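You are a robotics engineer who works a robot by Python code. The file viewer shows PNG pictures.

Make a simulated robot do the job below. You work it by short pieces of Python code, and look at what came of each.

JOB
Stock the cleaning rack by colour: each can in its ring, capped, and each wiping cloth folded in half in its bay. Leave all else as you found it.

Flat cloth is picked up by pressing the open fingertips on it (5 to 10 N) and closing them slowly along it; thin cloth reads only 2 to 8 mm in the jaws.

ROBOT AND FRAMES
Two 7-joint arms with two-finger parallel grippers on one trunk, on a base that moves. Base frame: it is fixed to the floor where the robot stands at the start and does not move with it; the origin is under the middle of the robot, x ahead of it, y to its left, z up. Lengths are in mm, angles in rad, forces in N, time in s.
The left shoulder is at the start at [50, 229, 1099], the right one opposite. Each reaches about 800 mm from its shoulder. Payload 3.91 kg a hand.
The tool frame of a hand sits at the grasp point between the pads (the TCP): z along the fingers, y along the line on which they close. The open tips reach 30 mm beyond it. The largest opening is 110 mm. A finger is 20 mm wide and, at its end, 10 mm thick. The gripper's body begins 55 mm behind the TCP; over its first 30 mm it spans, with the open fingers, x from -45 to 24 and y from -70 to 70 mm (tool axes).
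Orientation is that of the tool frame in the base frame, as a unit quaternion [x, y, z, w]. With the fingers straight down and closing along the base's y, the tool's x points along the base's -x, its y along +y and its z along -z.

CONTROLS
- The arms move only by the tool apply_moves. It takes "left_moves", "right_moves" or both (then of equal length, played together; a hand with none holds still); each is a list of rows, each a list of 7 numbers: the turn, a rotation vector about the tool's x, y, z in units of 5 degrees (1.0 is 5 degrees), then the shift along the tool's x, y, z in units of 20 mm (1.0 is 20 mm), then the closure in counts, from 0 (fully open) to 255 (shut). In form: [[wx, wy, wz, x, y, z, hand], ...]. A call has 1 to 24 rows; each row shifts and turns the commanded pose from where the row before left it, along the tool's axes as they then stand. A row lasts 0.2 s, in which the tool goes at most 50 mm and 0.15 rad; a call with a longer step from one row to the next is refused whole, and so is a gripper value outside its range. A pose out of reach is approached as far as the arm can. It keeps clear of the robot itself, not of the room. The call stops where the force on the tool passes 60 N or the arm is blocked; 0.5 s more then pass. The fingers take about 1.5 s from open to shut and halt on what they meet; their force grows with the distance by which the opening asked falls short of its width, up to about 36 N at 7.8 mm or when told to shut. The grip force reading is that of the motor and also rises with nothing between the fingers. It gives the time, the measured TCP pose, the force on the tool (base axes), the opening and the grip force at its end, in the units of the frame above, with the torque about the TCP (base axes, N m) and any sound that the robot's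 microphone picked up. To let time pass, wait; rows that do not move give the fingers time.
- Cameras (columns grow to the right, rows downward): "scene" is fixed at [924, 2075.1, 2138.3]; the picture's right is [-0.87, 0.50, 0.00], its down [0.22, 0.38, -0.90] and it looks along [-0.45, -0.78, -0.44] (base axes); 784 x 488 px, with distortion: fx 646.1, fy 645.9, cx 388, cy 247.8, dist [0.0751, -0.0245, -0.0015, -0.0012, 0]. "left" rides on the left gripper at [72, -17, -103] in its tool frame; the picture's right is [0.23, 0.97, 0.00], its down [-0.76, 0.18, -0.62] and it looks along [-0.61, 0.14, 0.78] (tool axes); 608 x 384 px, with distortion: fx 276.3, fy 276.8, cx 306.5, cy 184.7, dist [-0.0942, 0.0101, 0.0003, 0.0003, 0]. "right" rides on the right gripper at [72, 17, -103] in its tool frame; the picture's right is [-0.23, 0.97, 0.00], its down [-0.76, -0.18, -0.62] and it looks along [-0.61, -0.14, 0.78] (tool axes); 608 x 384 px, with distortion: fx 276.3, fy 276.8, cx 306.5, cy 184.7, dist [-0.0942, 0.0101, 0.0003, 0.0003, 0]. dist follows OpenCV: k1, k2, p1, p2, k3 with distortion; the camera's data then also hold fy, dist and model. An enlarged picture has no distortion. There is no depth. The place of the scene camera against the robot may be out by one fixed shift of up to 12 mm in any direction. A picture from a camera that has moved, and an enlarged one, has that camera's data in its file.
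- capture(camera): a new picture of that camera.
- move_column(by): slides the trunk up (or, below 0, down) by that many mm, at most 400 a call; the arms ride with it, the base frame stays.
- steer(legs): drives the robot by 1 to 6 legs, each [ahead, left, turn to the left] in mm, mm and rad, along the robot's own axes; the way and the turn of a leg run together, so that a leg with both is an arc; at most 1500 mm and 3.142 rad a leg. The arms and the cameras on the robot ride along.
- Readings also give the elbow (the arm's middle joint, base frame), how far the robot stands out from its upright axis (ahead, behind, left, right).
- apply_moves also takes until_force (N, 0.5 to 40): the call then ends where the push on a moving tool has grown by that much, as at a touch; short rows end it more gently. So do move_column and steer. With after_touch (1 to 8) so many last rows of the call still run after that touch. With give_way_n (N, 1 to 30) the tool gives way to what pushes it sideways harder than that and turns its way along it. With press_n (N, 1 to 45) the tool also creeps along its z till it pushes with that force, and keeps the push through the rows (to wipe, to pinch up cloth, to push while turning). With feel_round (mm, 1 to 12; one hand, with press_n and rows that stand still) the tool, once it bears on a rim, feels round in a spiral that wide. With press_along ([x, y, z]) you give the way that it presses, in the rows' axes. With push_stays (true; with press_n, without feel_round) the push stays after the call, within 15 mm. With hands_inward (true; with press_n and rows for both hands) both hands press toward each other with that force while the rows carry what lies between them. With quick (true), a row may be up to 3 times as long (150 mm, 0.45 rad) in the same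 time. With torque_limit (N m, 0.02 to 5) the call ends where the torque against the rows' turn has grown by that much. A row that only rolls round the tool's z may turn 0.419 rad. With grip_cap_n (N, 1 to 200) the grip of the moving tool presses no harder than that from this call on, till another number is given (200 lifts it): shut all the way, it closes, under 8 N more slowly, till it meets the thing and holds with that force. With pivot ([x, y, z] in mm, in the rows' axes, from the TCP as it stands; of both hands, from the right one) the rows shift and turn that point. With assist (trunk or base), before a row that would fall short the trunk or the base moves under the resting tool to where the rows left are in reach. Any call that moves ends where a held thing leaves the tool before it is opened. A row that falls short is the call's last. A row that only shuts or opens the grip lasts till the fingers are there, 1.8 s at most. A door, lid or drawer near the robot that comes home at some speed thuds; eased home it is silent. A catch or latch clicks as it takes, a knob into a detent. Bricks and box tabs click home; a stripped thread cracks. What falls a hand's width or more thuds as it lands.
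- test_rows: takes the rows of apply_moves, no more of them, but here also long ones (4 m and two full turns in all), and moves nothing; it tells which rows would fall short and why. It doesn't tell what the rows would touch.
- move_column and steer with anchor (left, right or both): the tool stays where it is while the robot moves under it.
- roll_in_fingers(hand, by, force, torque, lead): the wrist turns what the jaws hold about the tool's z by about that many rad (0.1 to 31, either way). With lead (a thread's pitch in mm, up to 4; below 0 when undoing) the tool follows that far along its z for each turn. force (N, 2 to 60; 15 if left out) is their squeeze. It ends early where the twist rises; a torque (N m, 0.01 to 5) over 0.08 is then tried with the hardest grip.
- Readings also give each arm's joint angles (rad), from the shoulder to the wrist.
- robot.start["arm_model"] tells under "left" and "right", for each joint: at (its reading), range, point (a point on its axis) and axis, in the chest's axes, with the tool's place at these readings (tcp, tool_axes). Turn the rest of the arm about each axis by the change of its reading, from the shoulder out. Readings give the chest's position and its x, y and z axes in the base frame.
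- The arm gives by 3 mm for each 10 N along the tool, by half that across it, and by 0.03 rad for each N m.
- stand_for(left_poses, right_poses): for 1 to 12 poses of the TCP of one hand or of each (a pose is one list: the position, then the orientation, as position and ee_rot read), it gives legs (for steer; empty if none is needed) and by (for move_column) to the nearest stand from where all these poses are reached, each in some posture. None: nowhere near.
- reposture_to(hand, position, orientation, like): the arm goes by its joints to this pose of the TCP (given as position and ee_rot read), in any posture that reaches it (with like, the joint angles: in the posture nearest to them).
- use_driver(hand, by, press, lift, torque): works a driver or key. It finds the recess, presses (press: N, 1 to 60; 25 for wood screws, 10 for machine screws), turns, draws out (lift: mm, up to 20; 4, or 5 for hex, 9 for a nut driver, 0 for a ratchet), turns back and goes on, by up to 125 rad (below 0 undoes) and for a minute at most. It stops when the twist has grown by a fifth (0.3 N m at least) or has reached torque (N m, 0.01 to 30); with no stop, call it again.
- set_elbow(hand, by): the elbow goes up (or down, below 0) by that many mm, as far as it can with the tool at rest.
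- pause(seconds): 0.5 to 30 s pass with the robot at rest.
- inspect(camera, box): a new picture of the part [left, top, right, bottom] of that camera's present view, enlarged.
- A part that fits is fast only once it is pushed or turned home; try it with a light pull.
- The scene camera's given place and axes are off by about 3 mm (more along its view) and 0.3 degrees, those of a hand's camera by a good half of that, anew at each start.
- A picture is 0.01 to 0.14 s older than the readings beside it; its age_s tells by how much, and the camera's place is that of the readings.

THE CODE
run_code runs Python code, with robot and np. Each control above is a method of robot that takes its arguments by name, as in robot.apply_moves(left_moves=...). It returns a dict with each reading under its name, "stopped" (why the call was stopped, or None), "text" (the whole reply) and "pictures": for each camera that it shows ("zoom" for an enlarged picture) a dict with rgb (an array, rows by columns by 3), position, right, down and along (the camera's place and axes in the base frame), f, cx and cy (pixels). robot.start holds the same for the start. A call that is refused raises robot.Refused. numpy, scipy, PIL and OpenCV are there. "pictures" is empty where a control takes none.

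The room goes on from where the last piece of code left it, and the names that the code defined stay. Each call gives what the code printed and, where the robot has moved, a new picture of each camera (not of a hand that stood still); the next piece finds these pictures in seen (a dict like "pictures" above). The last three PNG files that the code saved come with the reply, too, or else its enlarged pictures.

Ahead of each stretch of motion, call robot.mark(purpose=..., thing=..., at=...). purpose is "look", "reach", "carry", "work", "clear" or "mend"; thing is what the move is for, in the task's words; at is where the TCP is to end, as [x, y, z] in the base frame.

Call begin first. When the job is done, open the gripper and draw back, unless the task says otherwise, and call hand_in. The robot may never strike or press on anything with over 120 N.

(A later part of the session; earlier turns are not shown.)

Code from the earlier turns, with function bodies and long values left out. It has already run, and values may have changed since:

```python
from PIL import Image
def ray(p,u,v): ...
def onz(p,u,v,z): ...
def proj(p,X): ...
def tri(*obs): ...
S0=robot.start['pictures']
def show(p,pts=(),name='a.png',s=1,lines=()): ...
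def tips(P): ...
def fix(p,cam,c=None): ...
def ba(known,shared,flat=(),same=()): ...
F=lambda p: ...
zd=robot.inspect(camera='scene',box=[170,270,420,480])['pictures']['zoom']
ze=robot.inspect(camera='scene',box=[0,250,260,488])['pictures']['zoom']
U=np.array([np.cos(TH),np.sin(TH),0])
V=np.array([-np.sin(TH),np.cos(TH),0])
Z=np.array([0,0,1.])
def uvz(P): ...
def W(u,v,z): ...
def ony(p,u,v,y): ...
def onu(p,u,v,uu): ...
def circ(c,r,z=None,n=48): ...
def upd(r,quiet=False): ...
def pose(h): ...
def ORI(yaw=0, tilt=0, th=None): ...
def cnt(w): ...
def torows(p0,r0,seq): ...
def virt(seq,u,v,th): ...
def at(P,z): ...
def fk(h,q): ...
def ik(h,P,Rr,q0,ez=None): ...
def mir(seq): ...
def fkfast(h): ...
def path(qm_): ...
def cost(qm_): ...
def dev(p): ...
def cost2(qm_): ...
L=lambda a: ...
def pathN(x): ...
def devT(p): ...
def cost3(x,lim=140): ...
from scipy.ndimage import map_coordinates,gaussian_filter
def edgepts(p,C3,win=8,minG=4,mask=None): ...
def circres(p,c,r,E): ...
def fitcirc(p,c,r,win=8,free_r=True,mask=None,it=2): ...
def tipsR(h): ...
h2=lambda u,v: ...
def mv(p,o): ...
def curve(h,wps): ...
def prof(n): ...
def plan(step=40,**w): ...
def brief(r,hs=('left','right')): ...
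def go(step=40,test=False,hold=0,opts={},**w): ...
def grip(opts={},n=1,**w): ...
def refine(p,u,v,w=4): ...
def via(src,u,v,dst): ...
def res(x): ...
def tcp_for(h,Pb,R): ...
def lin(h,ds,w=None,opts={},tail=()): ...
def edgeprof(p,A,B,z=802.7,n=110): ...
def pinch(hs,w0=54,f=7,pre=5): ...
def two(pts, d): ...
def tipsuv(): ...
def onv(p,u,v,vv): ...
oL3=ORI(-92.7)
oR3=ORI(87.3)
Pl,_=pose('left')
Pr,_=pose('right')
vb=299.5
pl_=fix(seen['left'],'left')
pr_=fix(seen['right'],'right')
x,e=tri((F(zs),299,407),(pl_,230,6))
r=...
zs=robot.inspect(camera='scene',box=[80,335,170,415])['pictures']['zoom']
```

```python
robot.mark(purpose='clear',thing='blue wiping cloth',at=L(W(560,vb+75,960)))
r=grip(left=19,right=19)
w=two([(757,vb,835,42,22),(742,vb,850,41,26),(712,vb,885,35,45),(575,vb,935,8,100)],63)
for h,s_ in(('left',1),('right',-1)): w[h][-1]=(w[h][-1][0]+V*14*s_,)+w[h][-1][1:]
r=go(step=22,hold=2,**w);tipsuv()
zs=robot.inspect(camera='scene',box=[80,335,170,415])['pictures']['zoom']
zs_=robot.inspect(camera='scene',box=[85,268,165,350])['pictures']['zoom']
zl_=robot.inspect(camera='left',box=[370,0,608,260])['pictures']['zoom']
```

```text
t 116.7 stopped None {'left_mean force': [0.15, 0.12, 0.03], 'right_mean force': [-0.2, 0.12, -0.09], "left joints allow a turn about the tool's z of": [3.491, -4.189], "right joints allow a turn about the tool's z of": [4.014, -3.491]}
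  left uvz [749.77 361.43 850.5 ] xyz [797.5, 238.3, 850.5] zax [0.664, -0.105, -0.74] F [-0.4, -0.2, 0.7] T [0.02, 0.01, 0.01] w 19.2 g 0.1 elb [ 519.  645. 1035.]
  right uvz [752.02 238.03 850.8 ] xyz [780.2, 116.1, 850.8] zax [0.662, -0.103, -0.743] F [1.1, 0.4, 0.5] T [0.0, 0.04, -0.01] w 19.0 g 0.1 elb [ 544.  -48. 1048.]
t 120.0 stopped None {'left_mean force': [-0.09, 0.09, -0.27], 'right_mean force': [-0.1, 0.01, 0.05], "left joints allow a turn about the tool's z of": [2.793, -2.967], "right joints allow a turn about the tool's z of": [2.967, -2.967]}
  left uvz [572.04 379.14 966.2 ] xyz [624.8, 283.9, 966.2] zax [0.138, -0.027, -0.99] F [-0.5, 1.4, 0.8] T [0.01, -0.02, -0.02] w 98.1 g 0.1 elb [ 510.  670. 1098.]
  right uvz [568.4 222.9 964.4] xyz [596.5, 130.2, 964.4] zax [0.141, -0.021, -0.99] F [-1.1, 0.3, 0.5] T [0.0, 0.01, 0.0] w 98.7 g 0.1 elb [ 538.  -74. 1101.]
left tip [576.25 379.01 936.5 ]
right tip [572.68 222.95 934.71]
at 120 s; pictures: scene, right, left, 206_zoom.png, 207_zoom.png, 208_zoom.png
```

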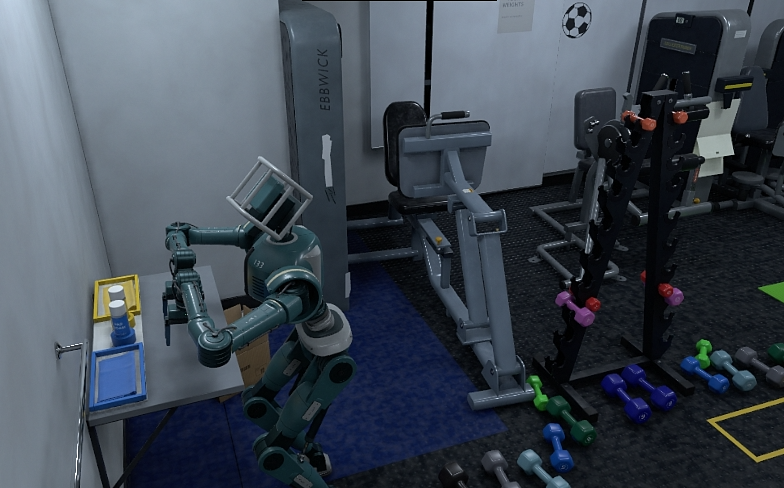

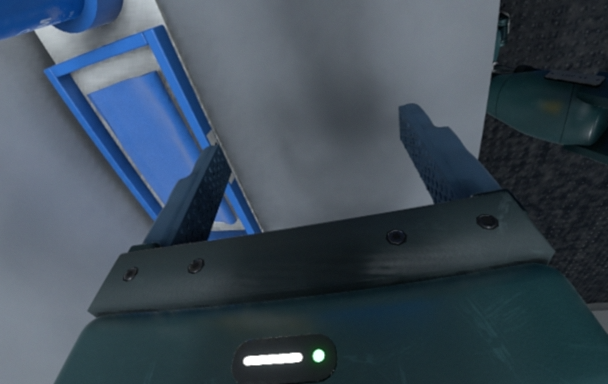

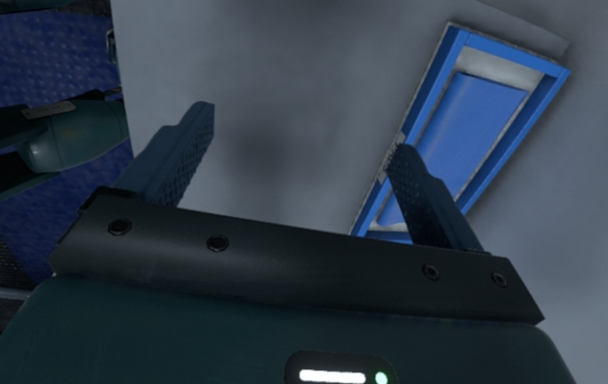

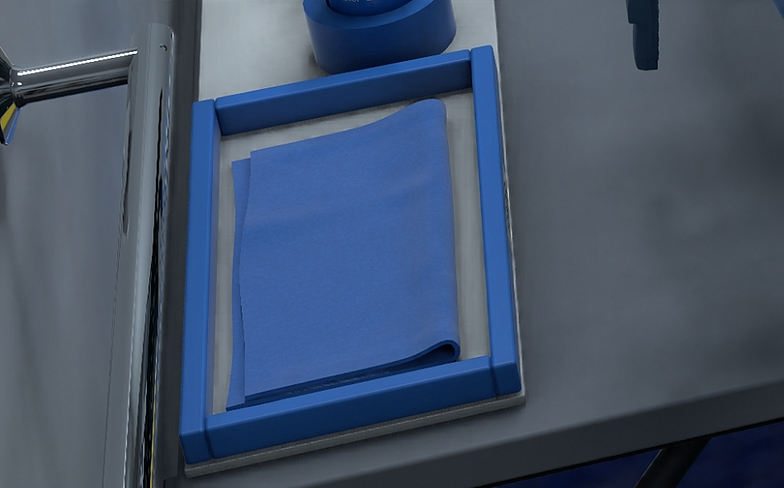

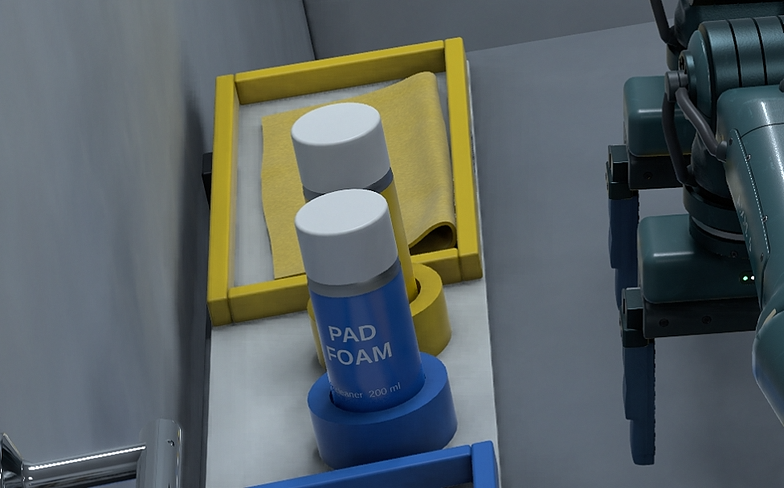

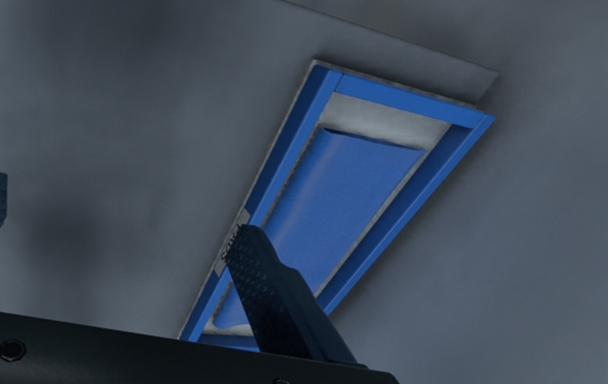

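```python
print('blue top',uvz(onz(F(zs),251,151,812)),uvz(onz(F(zs),244,396,812)),'bottom',uvz(onz(F(zs),232,161,809)),uvz(onz(F(zs),226,406,809)),'fold',onv(F(zs),459,350,406))
print('yellow fold',onv(F(zs_),455,235,-101),'top of loop',onv(F(zs_),441,222,-101))
now=robot.capture(camera='scene')['pictures']['scene']['rgb']
d=np.abs(gaussian_filter(now.astype(float),(1,1,0))-gaussian_filter(S0['scene']['rgb'].astype(float),(1,1,0))).max(2)
Image.fromarray(np.clip(d*5,0,255).astype(np.uint8)).save('a.png')
zd2=robot.inspect(camera='scene',box=[170,270,420,480])['pictures']['zoom']
Image.fromarray(np.hstack([zd['rgb'][:,150:450],zd2['rgb'][:,150:450]])).save('b.png')
```

```text
blue top [842.67 192.19 812.  ] [843.94 409.22 812.  ] bottom [852.89 193.75 809.  ] [852.89 410.2  809.  ] fold [741.89 406.   809.61]
yellow fold [ 727.31 -101.    818.36] top of loop [ 733.89 -101.    829.44]
at 120 s; pictures: a.png, b.png
```

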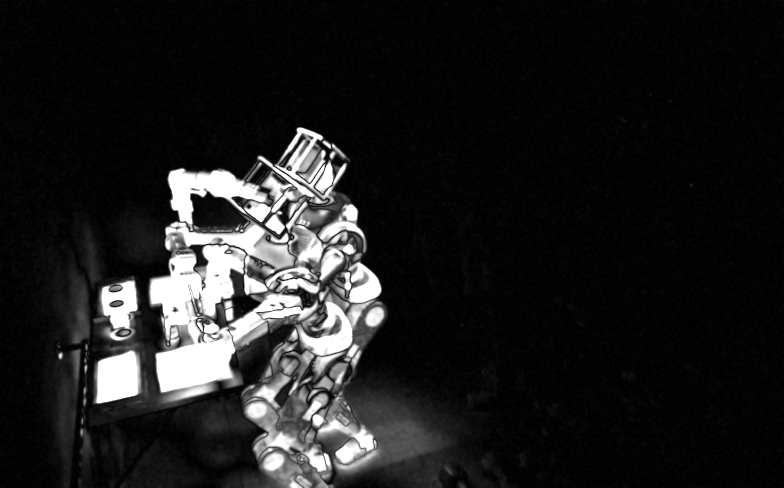

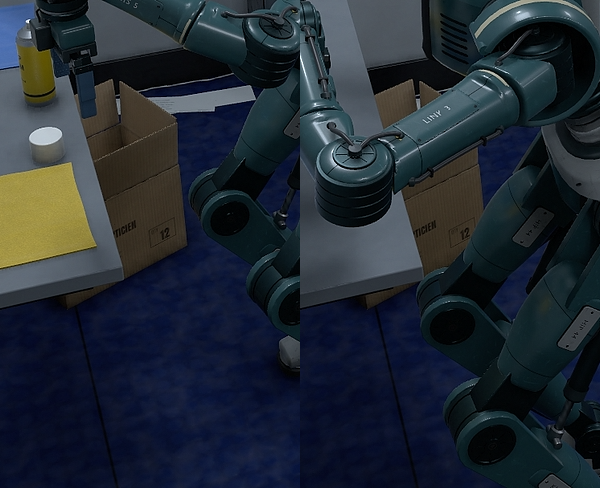

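Request:
hand_in()

```text
Handed in.
```

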